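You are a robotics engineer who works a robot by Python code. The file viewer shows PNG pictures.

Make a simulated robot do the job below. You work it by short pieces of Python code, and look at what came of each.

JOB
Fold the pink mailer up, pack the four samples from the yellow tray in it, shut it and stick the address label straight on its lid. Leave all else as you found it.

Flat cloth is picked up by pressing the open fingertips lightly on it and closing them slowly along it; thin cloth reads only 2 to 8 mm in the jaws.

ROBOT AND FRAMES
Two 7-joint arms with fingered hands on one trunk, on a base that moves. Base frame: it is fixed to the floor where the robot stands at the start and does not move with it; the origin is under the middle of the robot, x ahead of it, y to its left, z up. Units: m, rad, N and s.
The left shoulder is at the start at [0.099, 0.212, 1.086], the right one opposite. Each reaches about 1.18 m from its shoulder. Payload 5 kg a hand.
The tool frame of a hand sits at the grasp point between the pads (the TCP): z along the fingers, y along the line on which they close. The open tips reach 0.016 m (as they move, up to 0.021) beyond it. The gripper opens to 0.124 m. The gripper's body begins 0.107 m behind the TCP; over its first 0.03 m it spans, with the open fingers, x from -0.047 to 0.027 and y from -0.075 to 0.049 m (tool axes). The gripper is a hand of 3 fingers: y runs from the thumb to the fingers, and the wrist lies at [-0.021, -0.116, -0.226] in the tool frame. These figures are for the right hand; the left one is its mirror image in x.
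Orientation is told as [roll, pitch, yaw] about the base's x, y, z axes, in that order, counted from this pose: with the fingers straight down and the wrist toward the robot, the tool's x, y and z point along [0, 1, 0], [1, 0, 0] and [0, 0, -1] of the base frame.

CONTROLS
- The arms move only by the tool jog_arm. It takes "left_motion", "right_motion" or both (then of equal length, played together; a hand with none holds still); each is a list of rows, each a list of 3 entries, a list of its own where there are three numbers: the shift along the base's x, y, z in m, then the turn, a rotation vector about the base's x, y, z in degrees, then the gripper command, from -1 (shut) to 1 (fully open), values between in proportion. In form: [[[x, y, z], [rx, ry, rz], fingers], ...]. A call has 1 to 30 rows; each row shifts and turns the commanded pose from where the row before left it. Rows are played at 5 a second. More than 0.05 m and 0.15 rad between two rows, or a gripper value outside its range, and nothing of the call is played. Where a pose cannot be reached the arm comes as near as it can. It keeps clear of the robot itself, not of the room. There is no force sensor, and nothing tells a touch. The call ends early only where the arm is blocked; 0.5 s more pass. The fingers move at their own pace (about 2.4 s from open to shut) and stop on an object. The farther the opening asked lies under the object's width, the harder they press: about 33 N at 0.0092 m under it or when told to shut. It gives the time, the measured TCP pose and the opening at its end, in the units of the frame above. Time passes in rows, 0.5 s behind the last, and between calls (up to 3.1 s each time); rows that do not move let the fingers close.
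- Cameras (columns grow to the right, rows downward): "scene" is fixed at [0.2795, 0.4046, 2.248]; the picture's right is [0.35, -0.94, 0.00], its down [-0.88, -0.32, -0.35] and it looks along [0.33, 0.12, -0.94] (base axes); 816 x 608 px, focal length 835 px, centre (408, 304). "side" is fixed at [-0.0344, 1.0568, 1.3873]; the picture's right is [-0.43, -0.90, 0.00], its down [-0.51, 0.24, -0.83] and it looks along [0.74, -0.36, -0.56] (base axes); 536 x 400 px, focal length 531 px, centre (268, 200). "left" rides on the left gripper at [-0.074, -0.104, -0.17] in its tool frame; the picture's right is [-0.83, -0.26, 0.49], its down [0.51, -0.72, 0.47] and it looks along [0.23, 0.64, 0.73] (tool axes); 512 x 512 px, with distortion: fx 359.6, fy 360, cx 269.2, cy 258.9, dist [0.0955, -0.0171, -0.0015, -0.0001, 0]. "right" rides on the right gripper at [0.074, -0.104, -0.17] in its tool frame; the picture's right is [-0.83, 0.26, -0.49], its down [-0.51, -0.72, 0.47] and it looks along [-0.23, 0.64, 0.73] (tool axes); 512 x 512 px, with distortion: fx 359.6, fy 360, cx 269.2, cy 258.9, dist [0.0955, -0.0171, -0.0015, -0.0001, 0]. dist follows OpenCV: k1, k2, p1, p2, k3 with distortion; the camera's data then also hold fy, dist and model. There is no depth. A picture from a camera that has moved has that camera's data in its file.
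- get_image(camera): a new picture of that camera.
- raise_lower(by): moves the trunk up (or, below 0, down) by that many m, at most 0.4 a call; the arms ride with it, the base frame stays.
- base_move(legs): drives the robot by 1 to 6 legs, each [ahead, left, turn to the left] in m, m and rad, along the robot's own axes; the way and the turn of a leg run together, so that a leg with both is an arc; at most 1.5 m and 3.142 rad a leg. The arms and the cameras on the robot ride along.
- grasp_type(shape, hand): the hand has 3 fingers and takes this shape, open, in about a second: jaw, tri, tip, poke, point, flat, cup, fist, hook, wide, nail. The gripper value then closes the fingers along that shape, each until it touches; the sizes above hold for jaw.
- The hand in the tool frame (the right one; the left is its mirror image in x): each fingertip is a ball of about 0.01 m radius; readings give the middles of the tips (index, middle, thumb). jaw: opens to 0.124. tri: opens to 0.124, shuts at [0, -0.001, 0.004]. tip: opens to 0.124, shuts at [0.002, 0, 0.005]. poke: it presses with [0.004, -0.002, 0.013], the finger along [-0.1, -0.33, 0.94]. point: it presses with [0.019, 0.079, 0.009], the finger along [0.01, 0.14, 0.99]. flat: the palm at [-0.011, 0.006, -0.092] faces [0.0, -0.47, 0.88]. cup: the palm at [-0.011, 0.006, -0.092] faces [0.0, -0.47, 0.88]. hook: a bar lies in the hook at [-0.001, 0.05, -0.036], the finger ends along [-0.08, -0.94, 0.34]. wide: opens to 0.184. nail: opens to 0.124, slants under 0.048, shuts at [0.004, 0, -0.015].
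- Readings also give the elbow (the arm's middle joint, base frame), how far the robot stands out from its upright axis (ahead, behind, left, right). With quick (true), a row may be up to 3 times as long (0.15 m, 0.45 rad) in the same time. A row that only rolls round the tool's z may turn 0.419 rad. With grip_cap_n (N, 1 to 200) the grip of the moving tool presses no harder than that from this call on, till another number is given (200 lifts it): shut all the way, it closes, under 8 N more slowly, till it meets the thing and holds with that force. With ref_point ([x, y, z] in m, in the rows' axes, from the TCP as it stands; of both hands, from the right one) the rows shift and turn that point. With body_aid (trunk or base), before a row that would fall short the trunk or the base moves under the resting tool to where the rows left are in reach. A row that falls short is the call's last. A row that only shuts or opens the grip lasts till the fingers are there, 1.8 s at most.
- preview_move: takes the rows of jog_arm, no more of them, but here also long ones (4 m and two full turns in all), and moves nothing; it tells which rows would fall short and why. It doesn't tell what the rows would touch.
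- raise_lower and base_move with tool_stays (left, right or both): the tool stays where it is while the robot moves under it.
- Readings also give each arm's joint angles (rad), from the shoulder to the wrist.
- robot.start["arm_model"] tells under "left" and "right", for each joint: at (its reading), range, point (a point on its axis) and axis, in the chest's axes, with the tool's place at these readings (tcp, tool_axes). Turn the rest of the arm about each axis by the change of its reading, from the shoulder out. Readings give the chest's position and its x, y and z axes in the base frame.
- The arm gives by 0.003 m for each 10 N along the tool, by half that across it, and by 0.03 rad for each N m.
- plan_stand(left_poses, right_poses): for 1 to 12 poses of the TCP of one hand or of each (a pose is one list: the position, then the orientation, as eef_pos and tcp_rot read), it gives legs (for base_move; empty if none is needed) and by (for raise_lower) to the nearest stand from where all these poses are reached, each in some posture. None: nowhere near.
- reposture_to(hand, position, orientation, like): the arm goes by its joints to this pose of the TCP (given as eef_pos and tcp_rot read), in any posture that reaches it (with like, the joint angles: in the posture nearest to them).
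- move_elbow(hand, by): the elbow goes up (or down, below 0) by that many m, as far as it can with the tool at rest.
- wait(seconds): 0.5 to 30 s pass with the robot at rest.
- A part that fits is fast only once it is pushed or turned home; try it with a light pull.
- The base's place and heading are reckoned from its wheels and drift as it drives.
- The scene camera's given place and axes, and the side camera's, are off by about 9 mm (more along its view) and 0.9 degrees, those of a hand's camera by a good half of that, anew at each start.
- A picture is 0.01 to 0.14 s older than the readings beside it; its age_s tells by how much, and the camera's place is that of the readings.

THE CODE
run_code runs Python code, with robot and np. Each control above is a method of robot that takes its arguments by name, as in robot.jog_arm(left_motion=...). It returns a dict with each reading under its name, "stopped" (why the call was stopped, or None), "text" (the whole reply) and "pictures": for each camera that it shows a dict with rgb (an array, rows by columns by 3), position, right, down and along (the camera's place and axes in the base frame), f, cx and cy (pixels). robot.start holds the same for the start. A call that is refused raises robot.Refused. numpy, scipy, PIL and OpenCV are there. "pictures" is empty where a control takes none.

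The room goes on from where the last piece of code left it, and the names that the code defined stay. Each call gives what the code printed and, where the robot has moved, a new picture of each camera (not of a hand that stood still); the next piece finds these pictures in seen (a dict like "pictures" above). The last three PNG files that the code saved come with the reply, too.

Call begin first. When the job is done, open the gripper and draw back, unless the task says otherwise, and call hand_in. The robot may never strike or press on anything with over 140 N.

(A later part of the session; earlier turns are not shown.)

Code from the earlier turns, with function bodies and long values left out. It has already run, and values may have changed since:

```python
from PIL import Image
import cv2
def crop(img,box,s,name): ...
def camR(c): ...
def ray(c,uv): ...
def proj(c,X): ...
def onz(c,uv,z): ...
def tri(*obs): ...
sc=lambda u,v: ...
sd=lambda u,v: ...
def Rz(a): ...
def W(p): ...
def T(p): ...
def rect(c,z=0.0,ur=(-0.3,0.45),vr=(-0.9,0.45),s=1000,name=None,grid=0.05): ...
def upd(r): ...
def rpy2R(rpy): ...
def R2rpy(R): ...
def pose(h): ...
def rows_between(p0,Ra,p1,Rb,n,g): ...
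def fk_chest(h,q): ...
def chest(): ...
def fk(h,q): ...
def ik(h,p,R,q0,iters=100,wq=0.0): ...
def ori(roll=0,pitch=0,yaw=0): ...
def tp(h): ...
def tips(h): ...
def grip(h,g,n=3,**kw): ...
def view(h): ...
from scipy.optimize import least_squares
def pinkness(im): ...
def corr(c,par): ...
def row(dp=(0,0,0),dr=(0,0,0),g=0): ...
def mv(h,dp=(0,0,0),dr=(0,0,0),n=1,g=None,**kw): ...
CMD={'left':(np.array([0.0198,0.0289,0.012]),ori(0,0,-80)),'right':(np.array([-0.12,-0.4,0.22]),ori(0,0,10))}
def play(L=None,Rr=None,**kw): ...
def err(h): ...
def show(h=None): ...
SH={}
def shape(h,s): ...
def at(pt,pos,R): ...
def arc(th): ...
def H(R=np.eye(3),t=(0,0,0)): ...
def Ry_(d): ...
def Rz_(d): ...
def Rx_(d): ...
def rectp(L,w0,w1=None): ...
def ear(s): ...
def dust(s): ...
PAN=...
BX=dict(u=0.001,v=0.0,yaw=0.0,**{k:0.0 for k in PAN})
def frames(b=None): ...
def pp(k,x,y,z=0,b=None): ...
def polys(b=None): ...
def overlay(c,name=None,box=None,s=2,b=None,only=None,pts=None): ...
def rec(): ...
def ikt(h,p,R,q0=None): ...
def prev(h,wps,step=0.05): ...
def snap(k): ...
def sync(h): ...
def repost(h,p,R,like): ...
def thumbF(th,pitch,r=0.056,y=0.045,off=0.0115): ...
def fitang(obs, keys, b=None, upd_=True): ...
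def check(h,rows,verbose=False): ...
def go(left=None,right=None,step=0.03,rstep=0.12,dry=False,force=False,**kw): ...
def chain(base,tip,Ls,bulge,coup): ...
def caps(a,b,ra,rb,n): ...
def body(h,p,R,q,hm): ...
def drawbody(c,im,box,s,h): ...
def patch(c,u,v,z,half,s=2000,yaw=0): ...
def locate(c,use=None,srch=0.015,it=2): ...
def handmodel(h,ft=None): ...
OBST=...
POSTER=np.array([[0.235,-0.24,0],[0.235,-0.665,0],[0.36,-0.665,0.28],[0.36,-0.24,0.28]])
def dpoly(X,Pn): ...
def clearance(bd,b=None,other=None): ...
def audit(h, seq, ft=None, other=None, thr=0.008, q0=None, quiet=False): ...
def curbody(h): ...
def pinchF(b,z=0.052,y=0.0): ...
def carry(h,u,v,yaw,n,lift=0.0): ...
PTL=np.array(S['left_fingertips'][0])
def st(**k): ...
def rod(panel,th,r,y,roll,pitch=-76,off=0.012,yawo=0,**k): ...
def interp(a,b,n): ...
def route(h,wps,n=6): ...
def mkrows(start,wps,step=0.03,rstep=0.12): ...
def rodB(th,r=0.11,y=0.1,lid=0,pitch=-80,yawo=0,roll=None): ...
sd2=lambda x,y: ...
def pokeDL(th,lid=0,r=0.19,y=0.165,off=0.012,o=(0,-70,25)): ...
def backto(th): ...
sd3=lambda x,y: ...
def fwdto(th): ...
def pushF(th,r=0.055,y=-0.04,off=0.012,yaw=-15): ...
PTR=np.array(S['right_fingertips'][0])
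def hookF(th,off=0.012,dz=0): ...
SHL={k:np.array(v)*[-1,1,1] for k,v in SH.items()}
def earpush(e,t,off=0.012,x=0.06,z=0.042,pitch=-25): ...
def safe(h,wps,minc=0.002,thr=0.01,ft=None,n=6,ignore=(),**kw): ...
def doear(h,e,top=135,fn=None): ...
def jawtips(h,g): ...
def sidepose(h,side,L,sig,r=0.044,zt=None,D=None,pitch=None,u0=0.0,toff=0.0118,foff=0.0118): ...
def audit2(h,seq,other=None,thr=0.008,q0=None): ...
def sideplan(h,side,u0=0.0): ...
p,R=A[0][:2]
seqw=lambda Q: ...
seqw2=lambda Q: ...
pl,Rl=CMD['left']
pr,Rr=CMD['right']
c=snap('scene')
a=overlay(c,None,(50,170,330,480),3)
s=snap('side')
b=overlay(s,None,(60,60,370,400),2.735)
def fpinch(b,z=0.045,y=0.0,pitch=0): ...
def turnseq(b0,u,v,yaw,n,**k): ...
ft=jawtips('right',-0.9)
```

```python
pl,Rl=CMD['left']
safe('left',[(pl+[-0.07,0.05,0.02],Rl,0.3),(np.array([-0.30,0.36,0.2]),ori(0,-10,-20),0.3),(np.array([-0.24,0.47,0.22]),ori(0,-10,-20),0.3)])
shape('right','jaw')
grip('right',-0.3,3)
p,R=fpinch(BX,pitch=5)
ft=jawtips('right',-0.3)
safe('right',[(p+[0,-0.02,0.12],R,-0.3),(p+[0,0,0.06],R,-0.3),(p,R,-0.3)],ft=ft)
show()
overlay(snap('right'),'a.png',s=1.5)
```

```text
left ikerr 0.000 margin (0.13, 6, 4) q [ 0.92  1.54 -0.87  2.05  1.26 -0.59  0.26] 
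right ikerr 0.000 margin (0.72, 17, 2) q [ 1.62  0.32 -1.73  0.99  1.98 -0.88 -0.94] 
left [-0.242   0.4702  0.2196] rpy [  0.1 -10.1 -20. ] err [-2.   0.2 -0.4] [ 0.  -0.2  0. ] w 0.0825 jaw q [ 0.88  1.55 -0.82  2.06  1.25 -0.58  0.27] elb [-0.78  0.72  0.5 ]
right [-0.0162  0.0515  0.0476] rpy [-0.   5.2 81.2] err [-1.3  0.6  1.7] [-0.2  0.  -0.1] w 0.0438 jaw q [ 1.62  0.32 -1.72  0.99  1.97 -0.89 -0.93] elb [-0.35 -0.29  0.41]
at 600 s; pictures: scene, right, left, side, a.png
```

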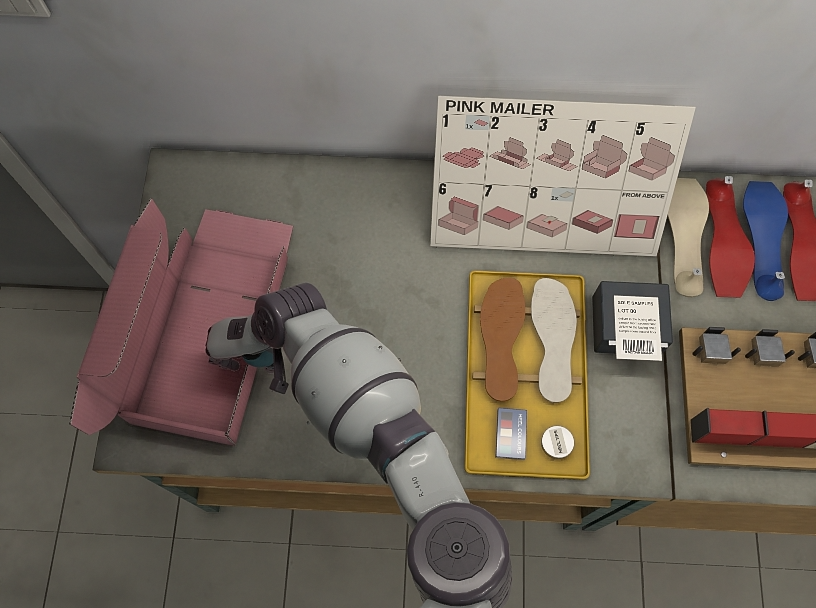

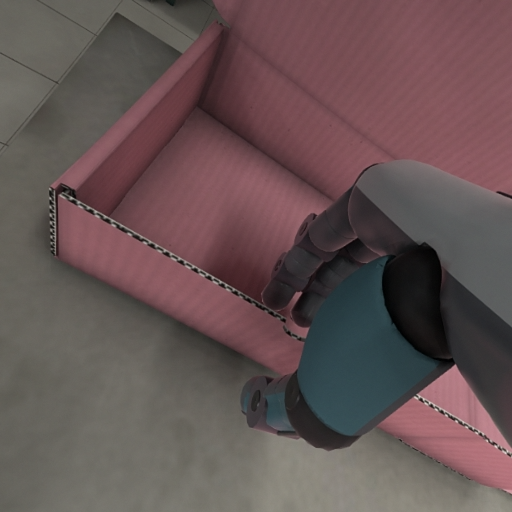

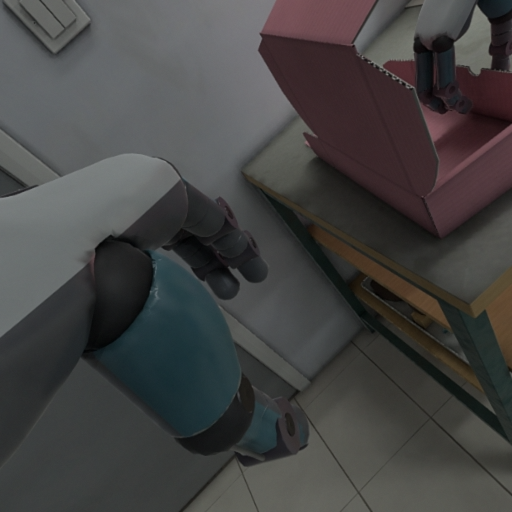

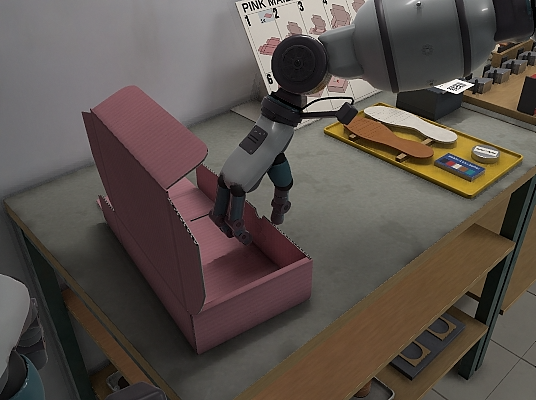

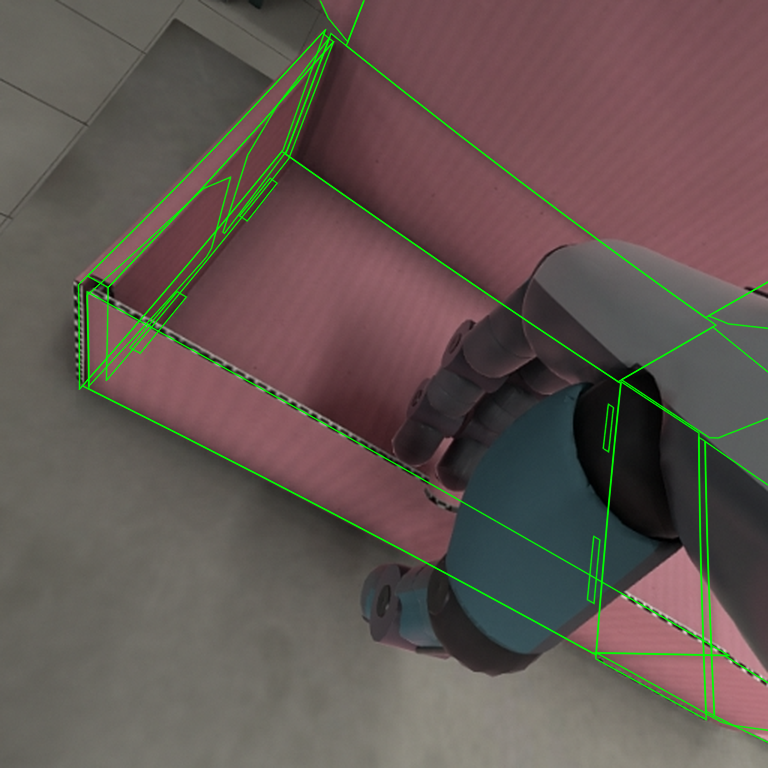

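```python
grip('right',-1,4,grip_cap_n=15); show('right')
carry('right',0.0,0.085,20,16); upd(robot.wait(seconds=0.5)); show('right')
c=snap('scene'); locate(c,use=['base','R','Ri'],srch=0.025)
overlay(c,'a.png',(50,130,480,500),2);
```

```text
right [-0.0158  0.0513  0.0471] rpy [ 0.1  5.2 81.2] err [-0.9  0.4  1.2] [-0.1  0.1 -0.2] w 0.0009 jaw q [ 1.62  0.32 -1.72  1.    1.97 -0.88 -0.93] elb [-0.35 -0.3   0.41]
right [-0.0892  0.0535  0.0474] rpy [ 0.1  5.1 20.1] err [-2.4  0.1  1.5] [0.1 0.1 0.1] w 0.0 jaw q [ 1.85  0.4  -2.1   1.57  0.97 -0.74  1.22] elb [-0.36 -0.33  0.51]
too few 1
at 607 s; pictures: scene, right, side, a.png
```

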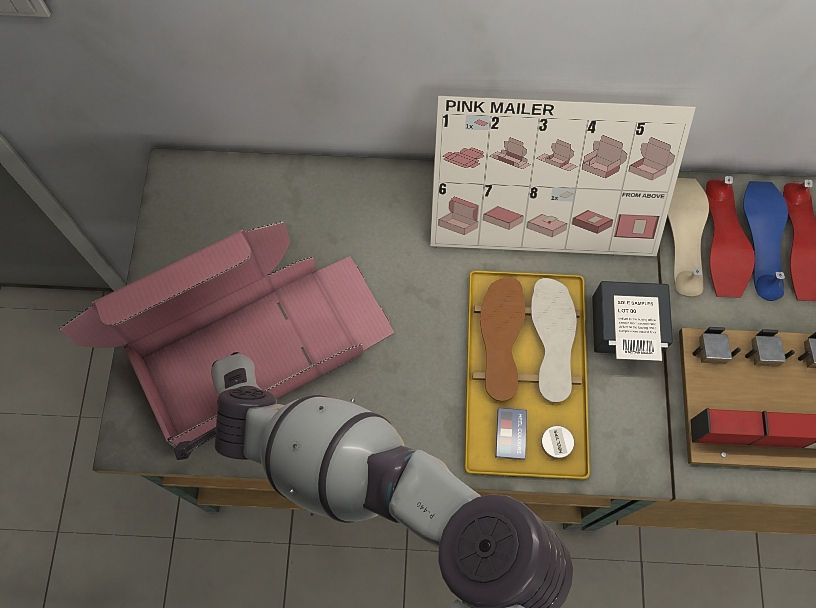

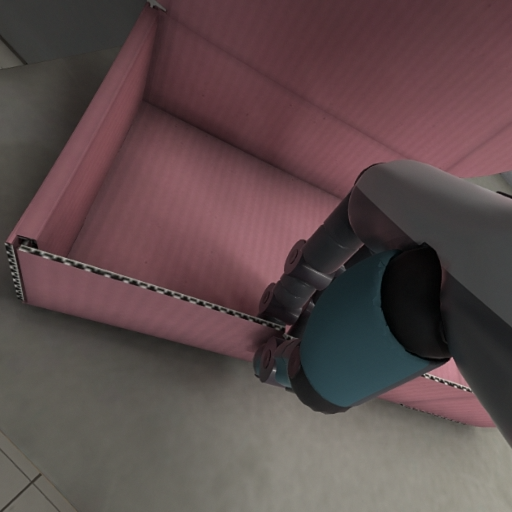

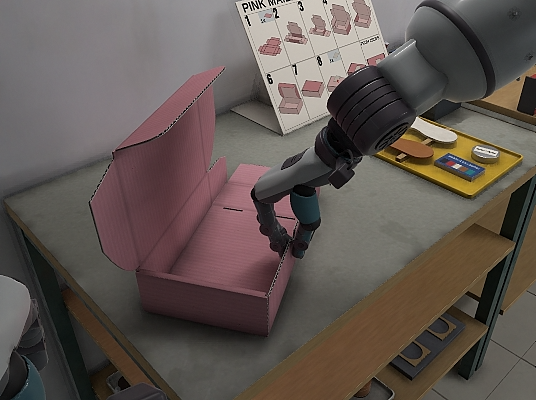

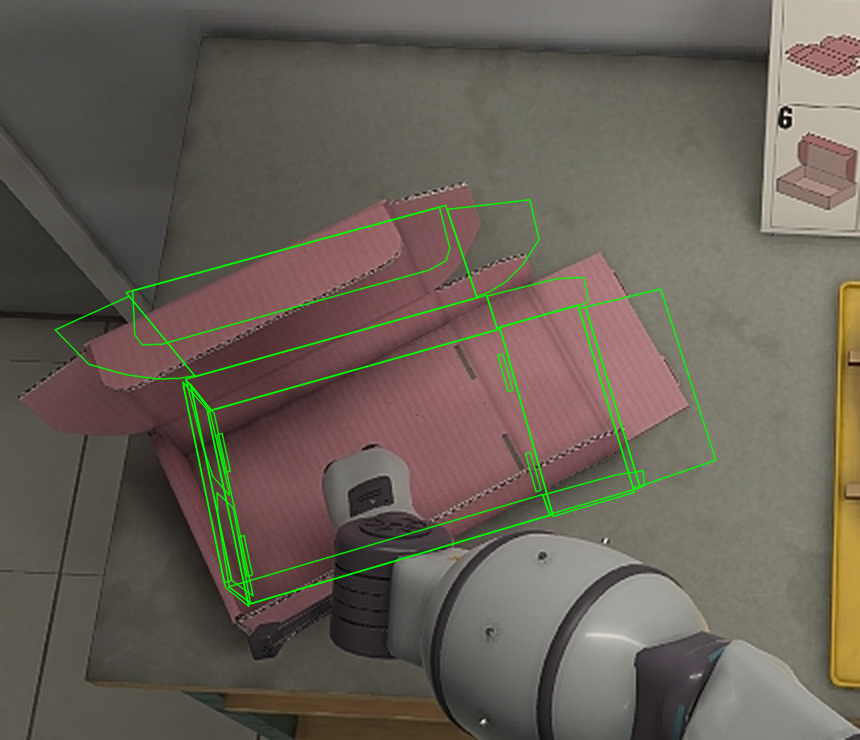

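```python
def lagfix(h,d):
    p=CMD[h][0]; c0=np.array([BX['u'],BX['v'],0]); c1=p+Rz_(d)@(c0-p); BX.update(u=c1[0],v=c1[1],yaw=BX['yaw']+d)
lagfix('right',10); locate(c,use=['base','R','Ri'],srch=0.025)
carry('right',0.01,0.06,-30,16); upd(robot.wait(seconds=0.5)); show('right')
c=snap('scene'); locate(c,use=['base','R','Ri'],srch=0.025)
overlay(c,'a.png',(50,130,480,500),2);
```

```text
box [-0.0091  0.1023 31.1723] 5 0.73
right [-0.0721  0.1062  0.0463] rpy [  0.3   5.3 -41.3] err [-1.8  1.7  0.4] [ 0.4  0.1 -0.2] w 0.0 jaw q [ 1.74  0.15 -1.96  1.33  1.04 -1.4   2.09] elb [-0.33 -0.22  0.46]
box [  0.0032   0.062  -29.0327] 3 0.1
at 611 s; pictures: scene, right, side, a.png
```

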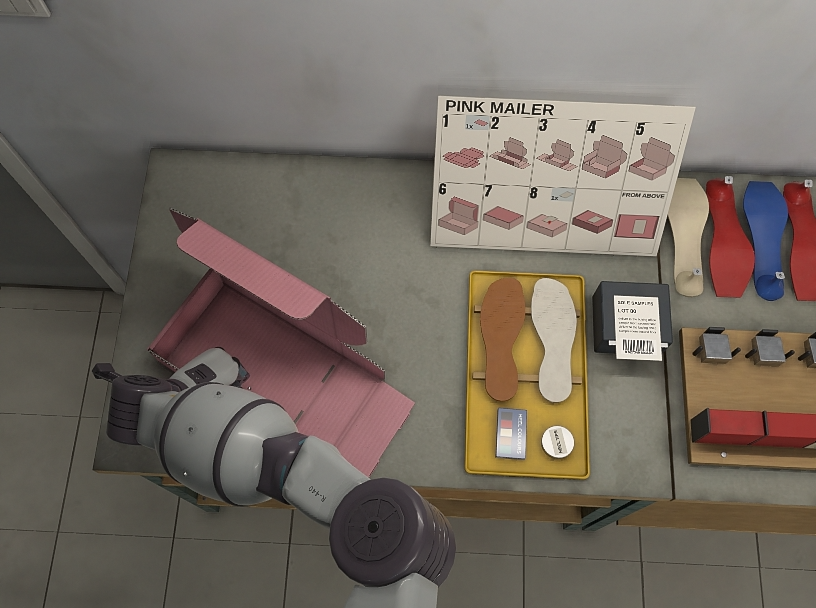

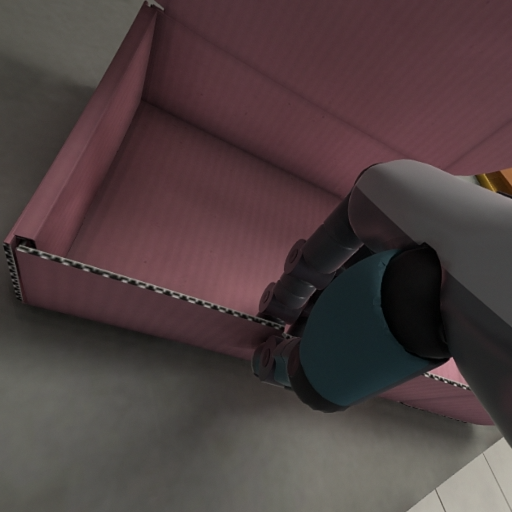

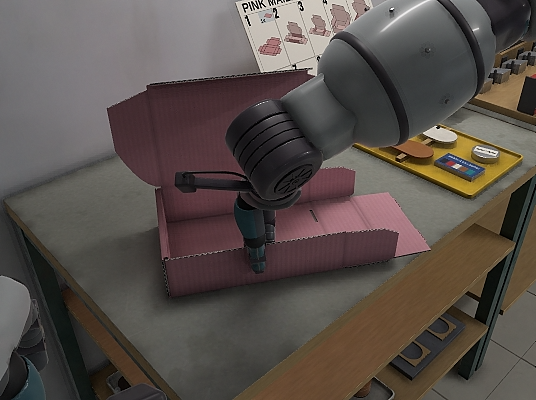

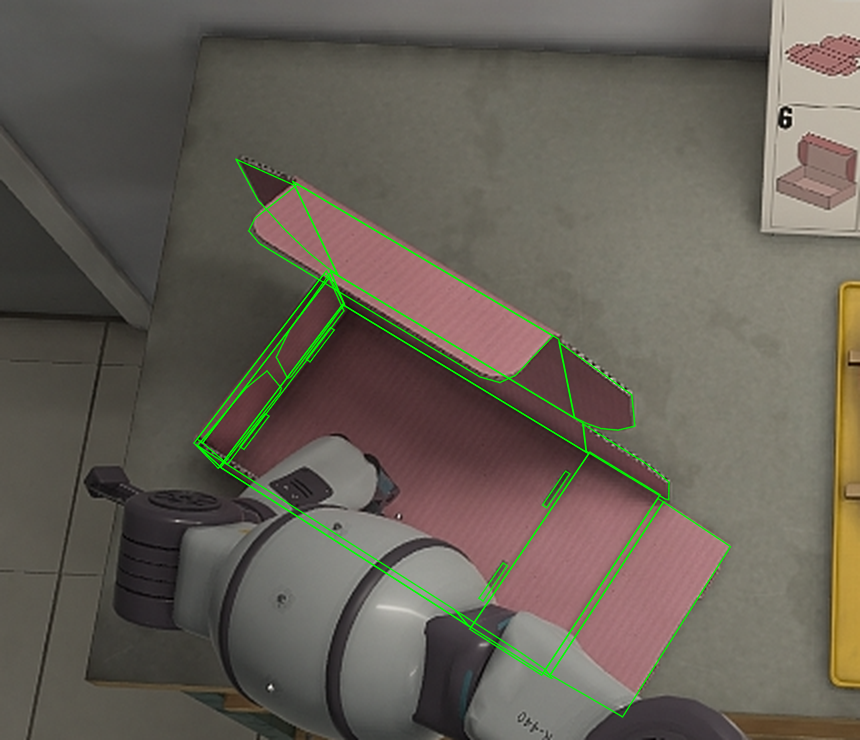

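```python
def carryseq(h,u,v,yaw,n):
    p0,R0_=CMD[h]; c0=np.array([BX['u'],BX['v'],0]); y0=BX['yaw']; out=[]
    for t in np.linspace(0,1,n+1)[1:]:
        dR=Rz_((yaw-y0)*t); c=c0+(np.array([u,v,0])-c0)*t
        out.append((c+dR@(p0-c0),dR@R0_,st(u=c[0],v=c[1],yaw=y0+(yaw-y0)*t)))
    return out
ft=jawtips('right',-1)
for tgt in [(-0.005,-0.07,-82),(-0.005,-0.085,-82),(-0.005,-0.07,-75)]:
    audit('right',carryseq('right',*tgt,16),ft=ft,thr=0.03,other=curbody('left'))
```

```text
right ikerr 0.000 margin (0.32, 15, 6) q [ 1.65  0.07 -1.84  0.87  1.27 -1.69  2.51] thumbtip-F -9@7; middletip-F 2@2; thumb-F 5@4; indextip-F 7@6; index-F 18@2; middle-F 23@2; indextip-base 28@2; middletip-base 28@2
right ikerr 0.000 margin (0.32, 15, 6) q [ 1.66  0.1  -1.84  0.9   1.27 -1.69  2.52] thumbtip-F -9@7; middletip-F 2@2; thumb-F 5@1; indextip-F 7@2; index-F 18@2; middle-F 23@2; indextip-base 28@2; middletip-base 28@2
right ikerr 0.000 margin (0.35, 15, 6) q [ 1.67  0.12 -1.86  0.99  1.24 -1.66  2.48] thumbtip-F -9@7; middletip-F 2@8; thumb-F 5@7; indextip-F 7@2; index-F 18@0; middle-F 23@8; indextip-base 28@4; middletip-base 28@4
at 611 s; pictures: none, as the robot has not moved
```

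```python
carry('right',0.0,-0.075,-82,18); upd(robot.wait(seconds=0.5)); show('right')
c=snap('scene'); locate(c,use=['base','R','Ri'],srch=0.025)
overlay(c,'a.png',(150,200,520,580),2);
```

```text
right [-0.0114  0.0105  0.0486] rpy [  0.2   5.1 -94. ] err [-1.1  1.3  2.7] [ 0.1 -0.2  0.1] w 0.0003 jaw q [ 1.65  0.07 -1.83  0.87  1.26 -1.69  2.5 ] elb [-0.34 -0.18  0.42]
too few 1
at 615 s; pictures: scene, right, side, a.png
```

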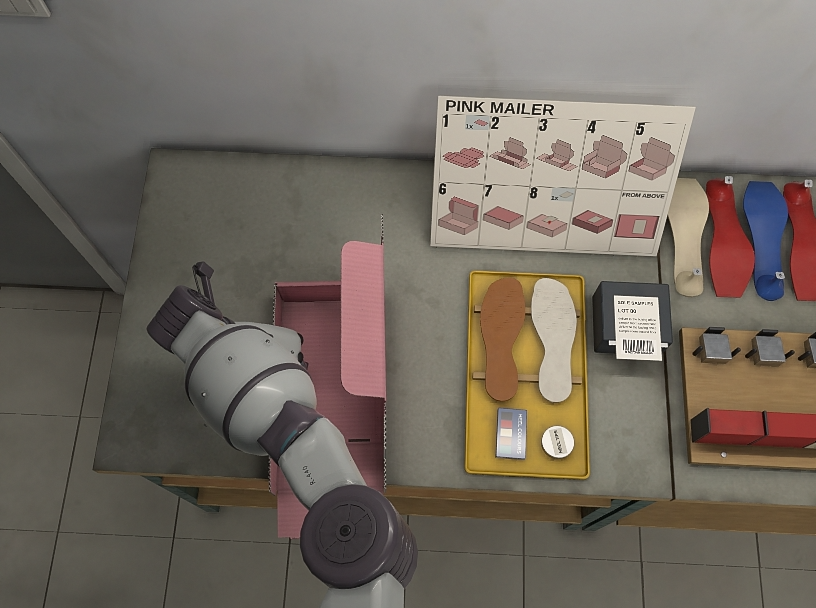

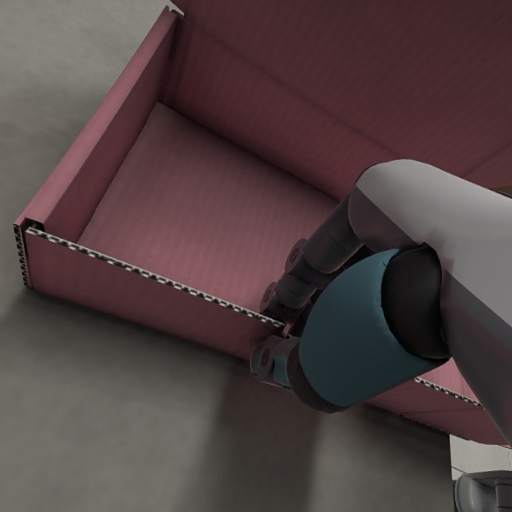

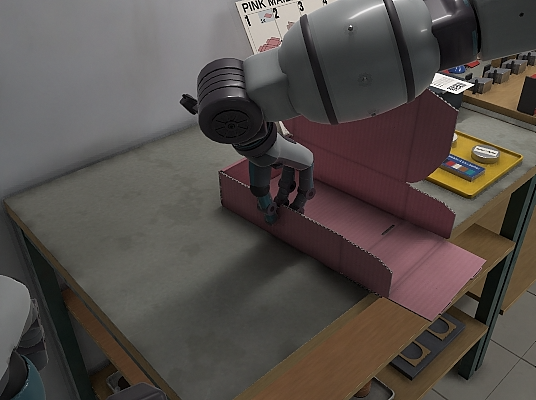

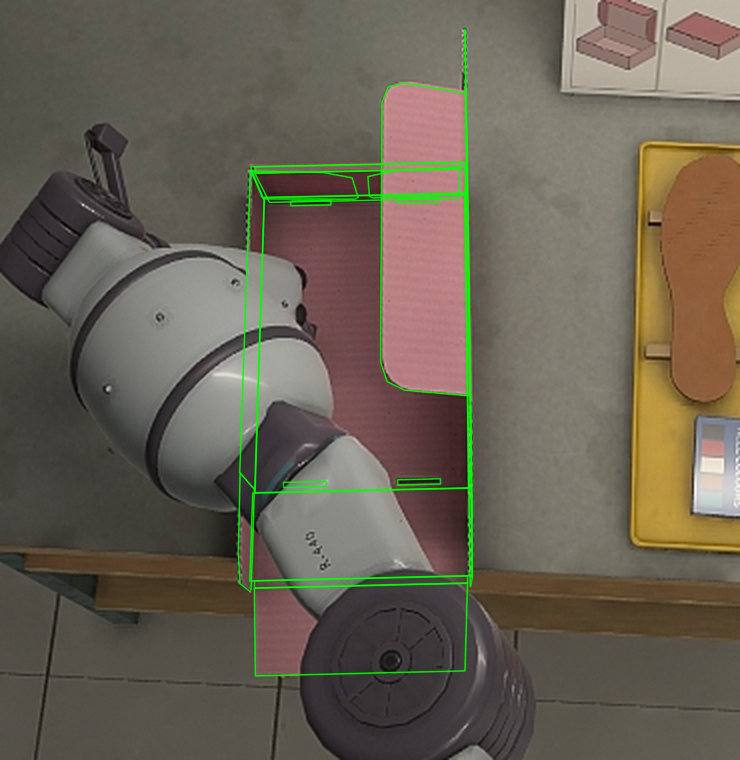

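```python
grip('right',-0.3,3,grip_cap_n=200)
p,R=CMD['right']; ft=jawtips('right',-0.3)
safe('right',[(p+[0,0,0.07],R,-0.3),(np.array([-0.08,0.08,0.16]),ori(0,0,-50),-0.3),(np.array([-0.2,0.05,0.17]),ori(0,-10,-10),-0.3),(np.array([-0.30,-0.06,0.16]),ori(0,-25,0),-0.3)],ft=ft,ignore=('F',),thr=0.02)
show()
c=snap('scene'); locate(c,use=['base','R','Ri'],srch=0.015)
a=overlay(c,None,(220,200,460,560),2.5); b=overlay(snap('right'),None,s=900/512)
Image.fromarray(np.hstack([a,b])).save('a.png')
print(PTL,PTR)
```

```text
right ikerr 0.000 margin (0.07, 23, 4) q [ 1.99  0.64 -2.37  2.45  0.08 -1.59  2.2 ] thumbtip-F 16@1
left [-0.2417  0.4704  0.2191] rpy [  0.1 -10.1 -20. ] err [-1.7  0.4 -0.9] [ 0.  -0.2  0. ] w 0.0825 jaw q [ 0.88  1.55 -0.82  2.06  1.25 -0.58  0.27] elb [-0.78  0.72  0.5 ]
right [-0.3008 -0.0612  0.1627] rpy [  0.3 -24.8  -0.4] err [-0.8 -1.2  2.7] [ 0.3  0.2 -0.3] w 0.0435 jaw q [ 1.84  0.74 -2.21  2.45  0.04 -1.6   2.04] elb [-0.43 -0.48  0.5 ]
box [ -0.0067  -0.0777 -85.609 ] 2 0.0
[-0.0188  0.0771  0.0003] [ 0.0186  0.077  -0.0004]
at 623 s; pictures: scene, right, side, a.png
```

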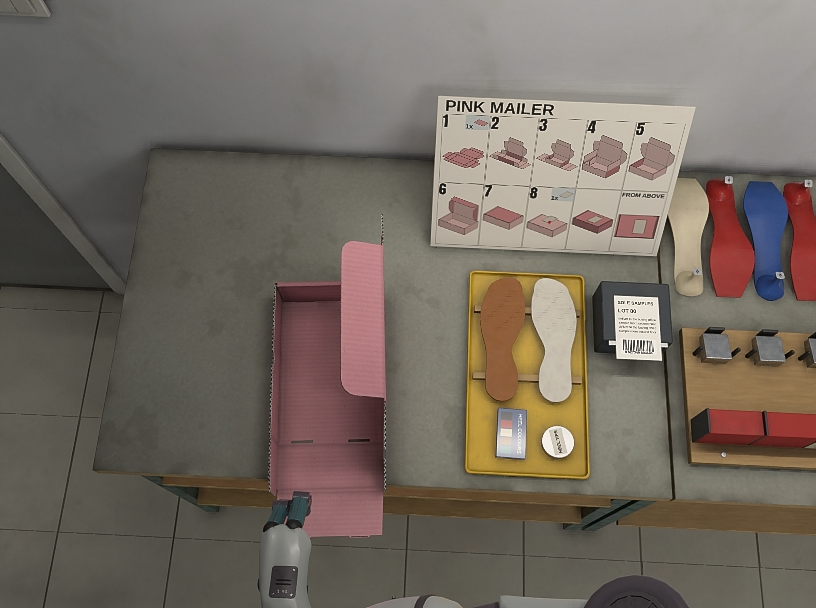

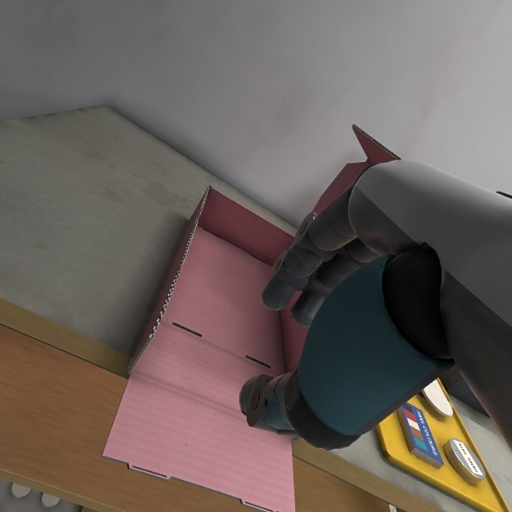

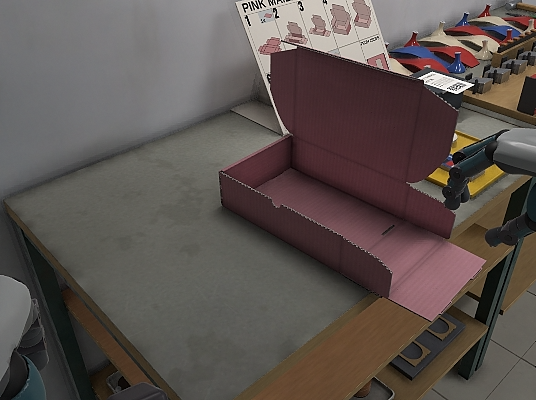

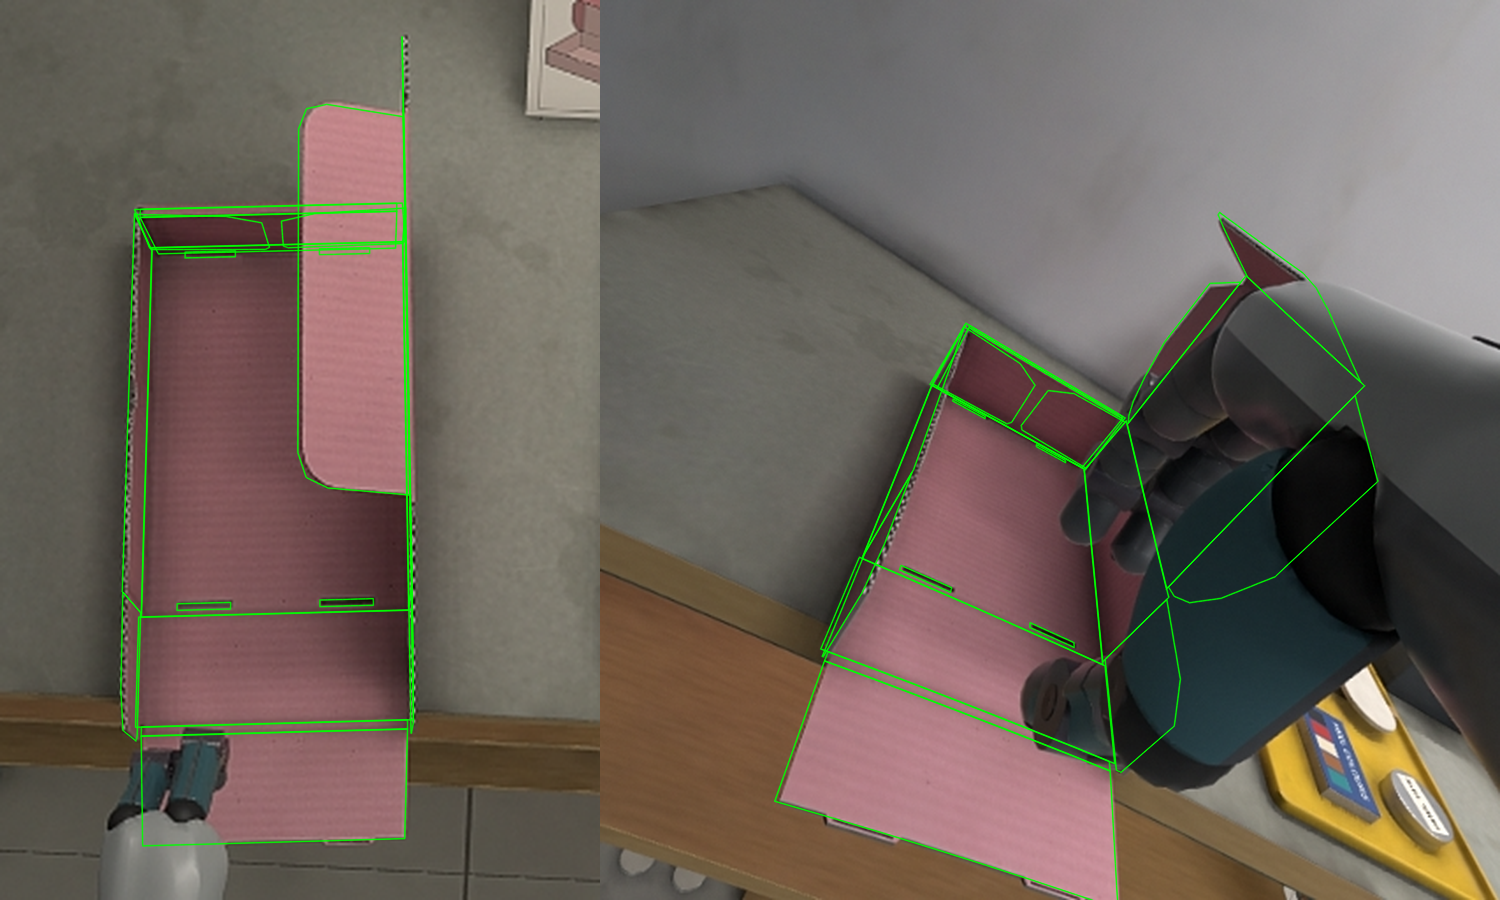

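```python
from scipy.ndimage import map_coordinates
def pinkmask(im):
    f=im.astype(np.float32)+1; r,g,b=f[...,0],f[...,1],f[...,2]
    s=(r-g)/(r+g); hb=(b-g)/(r+g)
    return np.clip((s-0.04)/0.14,0,1)*np.clip((hb+0.045)/0.03,0,1)*np.clip((0.45-s)/0.05,0,1)
def silfit(cams,keys,srch=8,it=3,skip=(),prior=0.15,apply=True,ret=False):
    b=dict(BX); b0=dict(BX); sc={k:(0.001 if k in('u','v','z') else 1.0) for k in keys}
    PM=[pinkmask(c['rgb']) for c in cams]
    for itn in range(it):
        obs=[]
        for c,pm in zip(cams,PM):
            Hh,Ww=pm.shape; PL={k:v for k,v in polys(b).items() if not k.startswith('slot')}; m=np.zeros((Hh,Ww),np.uint8); okp={}
            for k,Pn in PL.items():
                Q=np.vstack([np.linspace(Pn[i],Pn[(i+1)%len(Pn)],8) for i in range(len(Pn))]); X=W(Q); d=X-c['position']
                if ((d@c['along'])/np.linalg.norm(d,axis=1)).min()<0.5: continue
                okp[k]=1; cv2.fillPoly(m,[np.round(proj(c,X)*16).astype(np.int32)],1,cv2.LINE_8,4)
            for k,Pn in PL.items():
                if k not in okp or k in skip: continue
                for i in range(len(Pn)):
                    A_,B_=Pn[i],Pn[(i+1)%len(Pn)]; n=max(1,int(np.linalg.norm(A_-B_)/0.008))
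                    for t in (np.arange(n)+0.5)/n:
                        p=A_+(B_-A_)*t; uv=proj(c,W(np.array([p,p+(B_-A_)*0.01]))); e=uv[1]-uv[0]
                        if np.linalg.norm(e)<1e-3: continue
                        nn=np.array([e[1],-e[0]])/np.linalg.norm(e); q=uv[0]
                        if not(srch+3<q[0]<Ww-srch-3 and srch+3<q[1]<Hh-srch-3): continue
                        f=lambda s:m[int(round(q[1]+s*nn[1])),int(round(q[0]+s*nn[0]))]
                        if f(2)==f(-2): continue
                        if f(2): nn=-nn
                        if f(5) or not f(-4): continue
                        ss=np.arange(-srch,srch+0.01,0.25); v=map_coordinates(pm,[q[1]+ss*nn[1],q[0]+ss*nn[0]],order=1)
                        idx=np.where((v[:-1]>=0.5)&(v[1:]<0.5))[0]
                        if len(idx)==0: continue
                        j=idx[np.argmin(np.abs(ss[idx]))]; s=ss[j]+0.25*(v[j]-0.5)/(v[j]-v[j+1])
                        obs.append((id(c),k,i,t,q+s*nn,nn,np.linalg.norm(W(p)-c['position'])/c['f']*1000))
        def res(x):
            bb=dict(b); bb.update({k:x[j]*sc[k] for j,k in enumerate(keys)}); PL=polys(bb); r=[]
            for c in cams:
                o=[o for o in obs if o[0]==id(c)]
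                if not o: continue
                X=np.array([PL[k][i]+(PL[k][(i+1)%len(PL[k])]-PL[k][i])*t for _,k,i,t,_,_,_ in o])
                r.append(((proj(c,W(X))-np.array([a[4] for a in o]))*np.array([a[5] for a in o])).sum(1)*np.array([a[6] for a in o]))
            r.append(np.array([prior*(x[j]-b0[k]/sc[k]) for j,k in enumerate(keys)]))
            return np.concatenate(r)
        o=least_squares(res,[b[k]/sc[k] for k in keys],loss='cauchy',f_scale=1.0,diff_step=None,x_scale=1.0)
        b.update({k:float(o.x[j]*sc[k]) for j,k in enumerate(keys)}); srch=max(4,srch*0.6)
    print('fit',{k:round(b[k],4 if sc[k]<1 else 1) for k in keys},'n',len(obs),'med %.2f'%np.median(np.abs(o.fun)))
    if apply: BX.update(b)
    return b if ret else None
cs,cd,cr=snap('scene'),snap('side'),snap('right')
K=['u','v','yaw','F','B','lid','tuck']
for cams in ([cs,cd],[cr],[cs,cd,cr]): silfit(cams,K,apply=False)
silfit([cs,cd,cr],K)
a=overlay(cs,None,(220,200,460,560),2.5); b=overlay(cr,None,s=900/512)
Image.fromarray(np.hstack([a,b])).save('a.png')
Image.fromarray((np.hstack([pinkmask(cs['rgb'])[96:],pinkmask(cr['rgb'])])*255).astype(np.uint8)).save('b.png')
```

```text
fit {'u': -0.0047, 'v': -0.0798, 'yaw': -86.5, 'F': 89.9, 'B': 88.2, 'lid': 0.4, 'tuck': 70.0} n 823 med 1.06
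fit {'u': -0.0079, 'v': -0.0786, 'yaw': -85.6, 'F': 89.2, 'B': 88.3, 'lid': -0.8, 'tuck': 72.5} n 245 med 0.76
fit {'u': -0.0052, 'v': -0.0781, 'yaw': -86.0, 'F': 91.1, 'B': 88.6, 'lid': -1.1, 'tuck': 72.3} n 858 med 0.65
fit {'u': -0.0052, 'v': -0.0781, 'yaw': -86.0, 'F': 91.1, 'B': 88.6, 'lid': -1.1, 'tuck': 72.3} n 858 med 0.65
at 623 s; pictures: a.png, b.png
```

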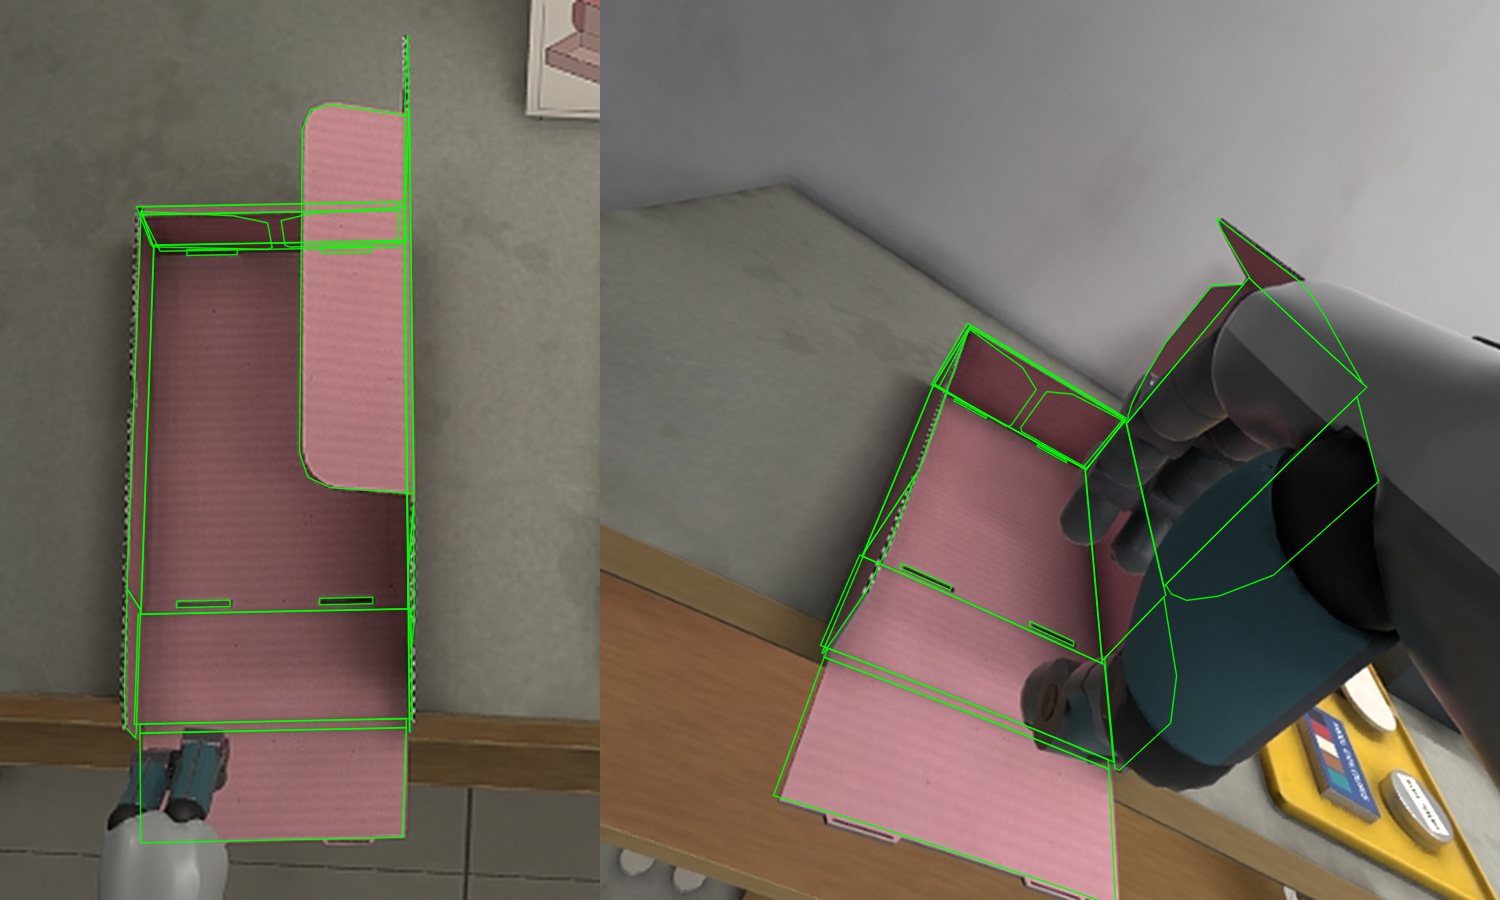

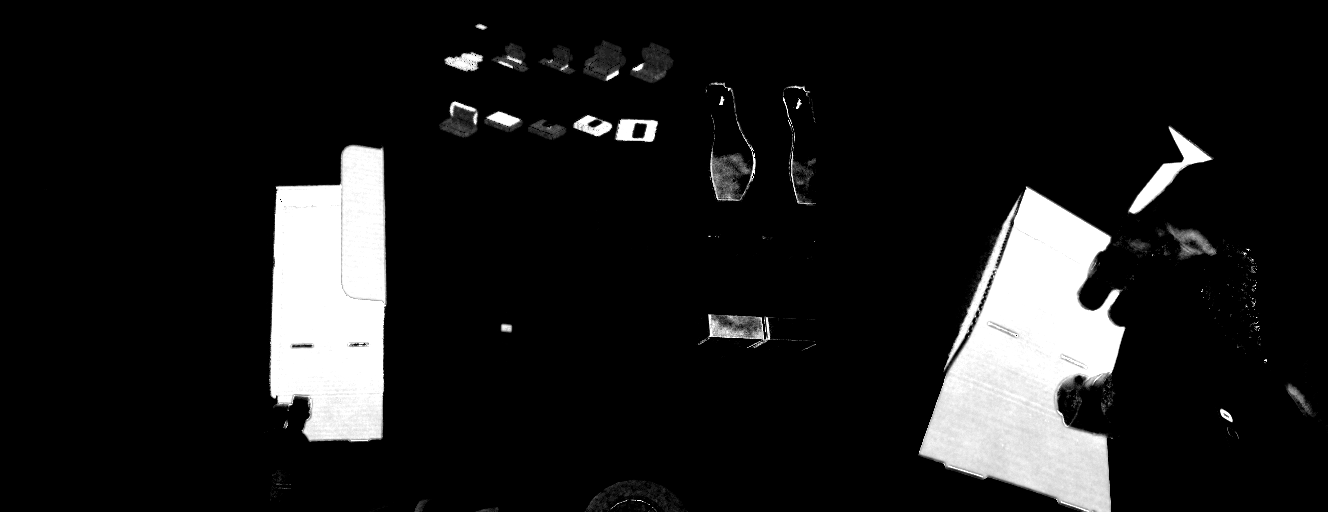

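```python
BX.update(u=-0.0063,v=-0.078,yaw=-85.7,F=90,B=88.3,lid=-0.5,tuck=71)
def earpushR(e,t,off=0.012,x=0.06,z=0.042,pitch=-25):
    s=1 if e in('FL','BR') else -1; b=st(**{e:t})
    yaw=np.interp(t,[0,90,140],[32,0,-8])*(-1 if e=='FR' else 1.15)
    R=Rz_(BX['yaw']+90)@ori(0,pitch,yaw)
    return at(PTR,pp(e,x,s*z,-off,b),R),R,b
def holdL(z,x=0.025,y=0.04,o=(0,8,-62)):
    R=Rz_(BX['yaw']+90)@ori(*o); p=pp('base',x,y); p[2]=z
    return at(PTL,p,R),R
print(SH['point'],SHL['point'])
p,R=holdL(0.0115)
ql,_,_,_=audit('left',route('left',[(np.array([-0.15,0.3,0.2]),ori(0,0,-40)),holdL(0.13),holdL(0.0115)]),ft=SHL['point'],thr=0.02)
lb=body('left',p,R,ql,handmodel('left',SHL['point']))
for e in ('FR','BR'):
    seq=[earpushR(e,t,z=0.039) for t in range(0,136,6)]
    audit('right',seq,ft=SH['point'],other=lb,thr=0.012)
```

```text
[[0.0185, 0.076, 0.001], [-0.014, -0.0091, -0.069], [0.023, 0.0372, -0.0325]] [[-0.0185  0.076   0.001 ]
 [ 0.014  -0.0091 -0.069 ]
 [-0.023   0.0372 -0.0325]]
left ikerr 0.000 margin (0.48, 0, 4) q [ 1.33  0.16 -1.11  0.91  1.16 -1.06 -0.43] indextip-base -1@17; indextip-table 1@17
right ikerr 0.000 margin (0.02, 0, 6) q [ 1.77  0.67 -2.37  1.97 -0.23 -1.08  2.18] indextip-FR 1@0; index-FR 4@0
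right ikerr 0.000 margin (0.17, 0, 7) q [ 1.53  0.83 -2.06  1.99 -0.16 -1.23  2.  ] indextip-BR 1@22; index-BR 8@0
at 623 s; pictures: none, as the robot has not moved
```

```python
def earpushR(e,t,off=0.012,x=0.06,z=0.042,pitch=-25):
    s=1 if e in('FL','BR') else -1; b=st(**{e:t})
    yaw=np.interp(t,[0,90,140],[-23,0,8]) if e=='FR' else np.interp(t,[0,90,140],[34,0,-9])
    R=Rz_(BX['yaw']+90)@ori(0,pitch,yaw)
    return at(PTR,pp(e,x,s*z,-off,b),R),R,b
audit('right',[earpushR('FR',t,z=0.039) for t in range(0,136,6)],ft=SH['point'],other=lb,thr=0.012)
safe('left',[(np.array([-0.15,0.3,0.2]),ori(0,0,-40),0.3)])
shape('left','point'); shape('right','point')
safe('left',[holdL(0.13)+(1,),holdL(0.02)+(1,)],ft=SHL['point'])
go(left=[holdL(0.0115)+(1,2),holdL(0.0045)+(1,2)]); upd(robot.wait(seconds=0.5)); show('left')
p,R,_=earpushR('FR',0,off=0.025,z=0.039)
safe('right',[(p+[0,0,0.08],R,1),(p,R,1)],ft=SH['point']); show('right')
overlay(snap('right'),'a.png',s=1.5,only=['F','FR','base']);
```

```text
right ikerr 0.000 margin (0.13, 0, 6) q [ 1.76  0.68 -2.36  1.97 -0.23 -1.08  2.17] indextip-FR 1@0; index-FR 2@0
left ikerr 0.000 margin (0.48, 0, 4) q [ 1.14  1.01 -0.86  1.84  1.27 -1.1  -0.04] 
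left ikerr 0.000 margin (0.57, 11, 2) q [ 1.34  0.17 -1.13  0.93  1.18 -1.06 -0.42] indextip-base 7@11; indextip-table 10@11
left [ 0.0089 -0.0248  0.0199] rpy [ -0.2   6.9 -57.9] err [-1.7  0.6  4.4] [-1.  -0.4 -0.2] w 0.1187 point q [ 1.32  0.17 -1.12  0.92  1.18 -1.04 -0.44] elb [-0.39  0.3   0.3 ]
right ikerr 0.000 margin (0.06, 5, 6) q [ 1.51  0.36 -2.11  2.02  0.13 -1.88  2.26] 
right [-0.2802  0.0273  0.0083] rpy [  0.2 -24.7 -18.9] err [-1.3 -0.9  1.2] [ 0.3  0.2 -0.1] w 0.119 point q [ 1.51  0.36 -2.1   2.03  0.13 -1.89  2.26] elb [-0.38 -0.32  0.35]
at 638 s; pictures: scene, right, left, side, a.png
```

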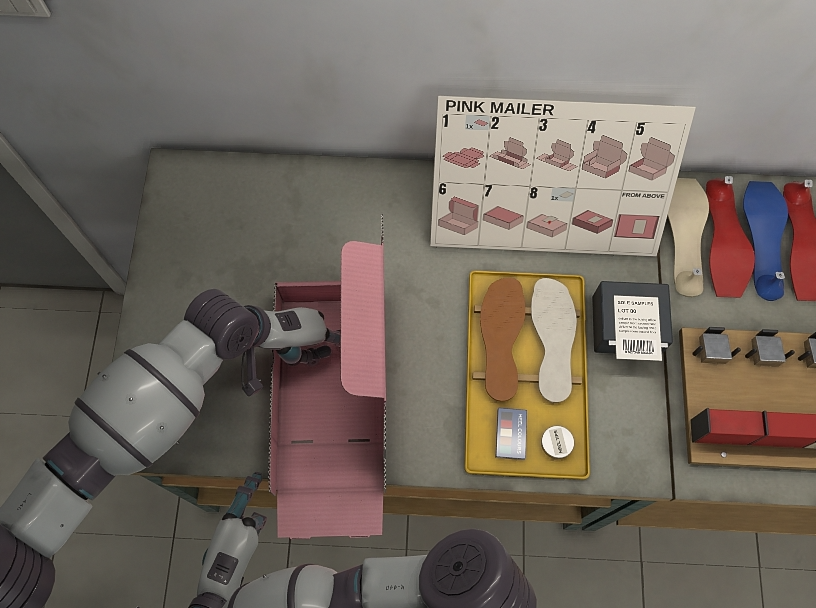

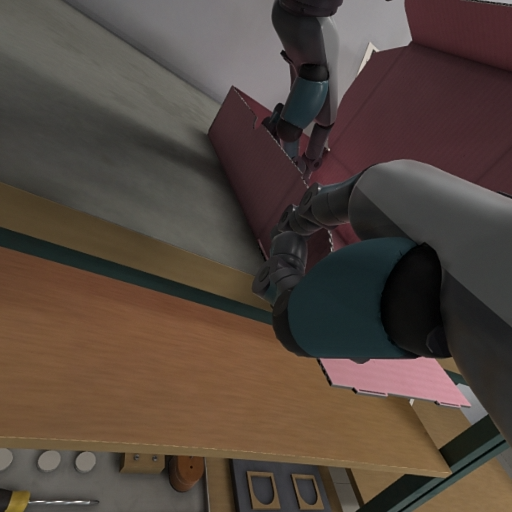

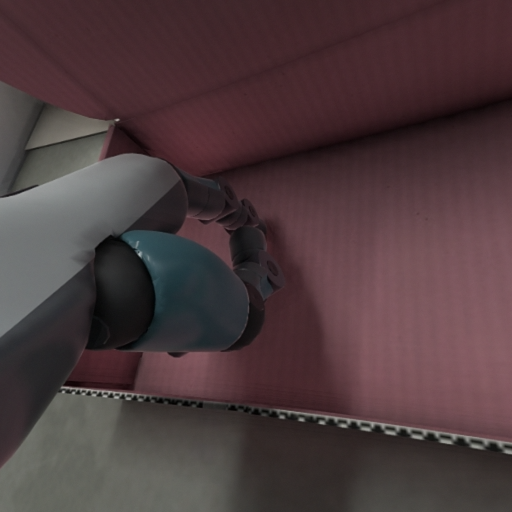

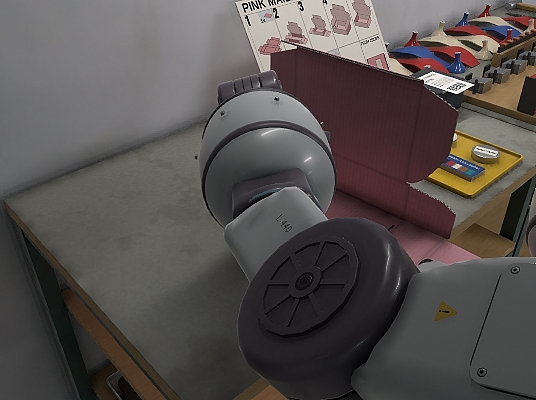

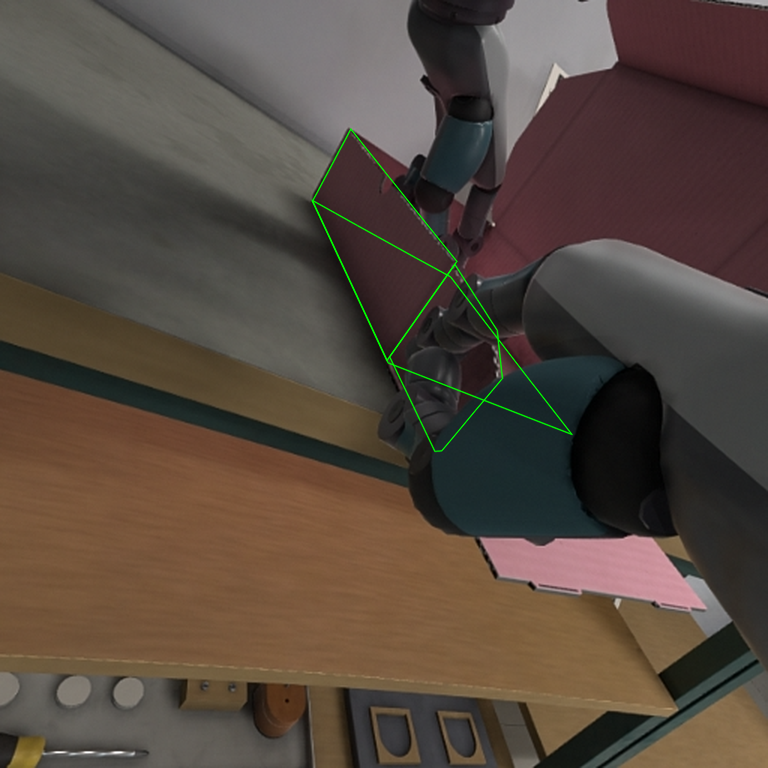

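```python
def doearR(e,top=135):
    go(right=[earpushR(e,t,z=0.039)[:2]+(1,1) for t in list(range(0,top,6))+[top]]); upd(robot.wait(seconds=0.5)); show('right')
    a=overlay(snap('scene'),None,(220,330,460,590),3,b=st(**{e:top}),only=['F','B','FR','BR','base'])
    go(right=[earpushR(e,t,z=0.039)[:2]+(1,1) for t in range(top-5,60,-6)]); return a
a=doearR('FR'); BX['FR']=93
b=overlay(snap('scene'),None,(220,330,460,590),3,only=['F','B','FR','BR','base'])
Image.fromarray(np.hstack([a,b])).save('a.png')
```

```text
right [-0.1747 -0.0766  0.0071] rpy [  0.5 -24.9  11. ] err [-2.6  0.7  0. ] [ 0.4  0.2 -0.3] w 0.119 point q [ 1.62  0.77 -2.16  1.97 -0.24 -1.03  2.  ] elb [-0.45 -0.49  0.42]
at 646 s; pictures: scene, right, side, a.png
```

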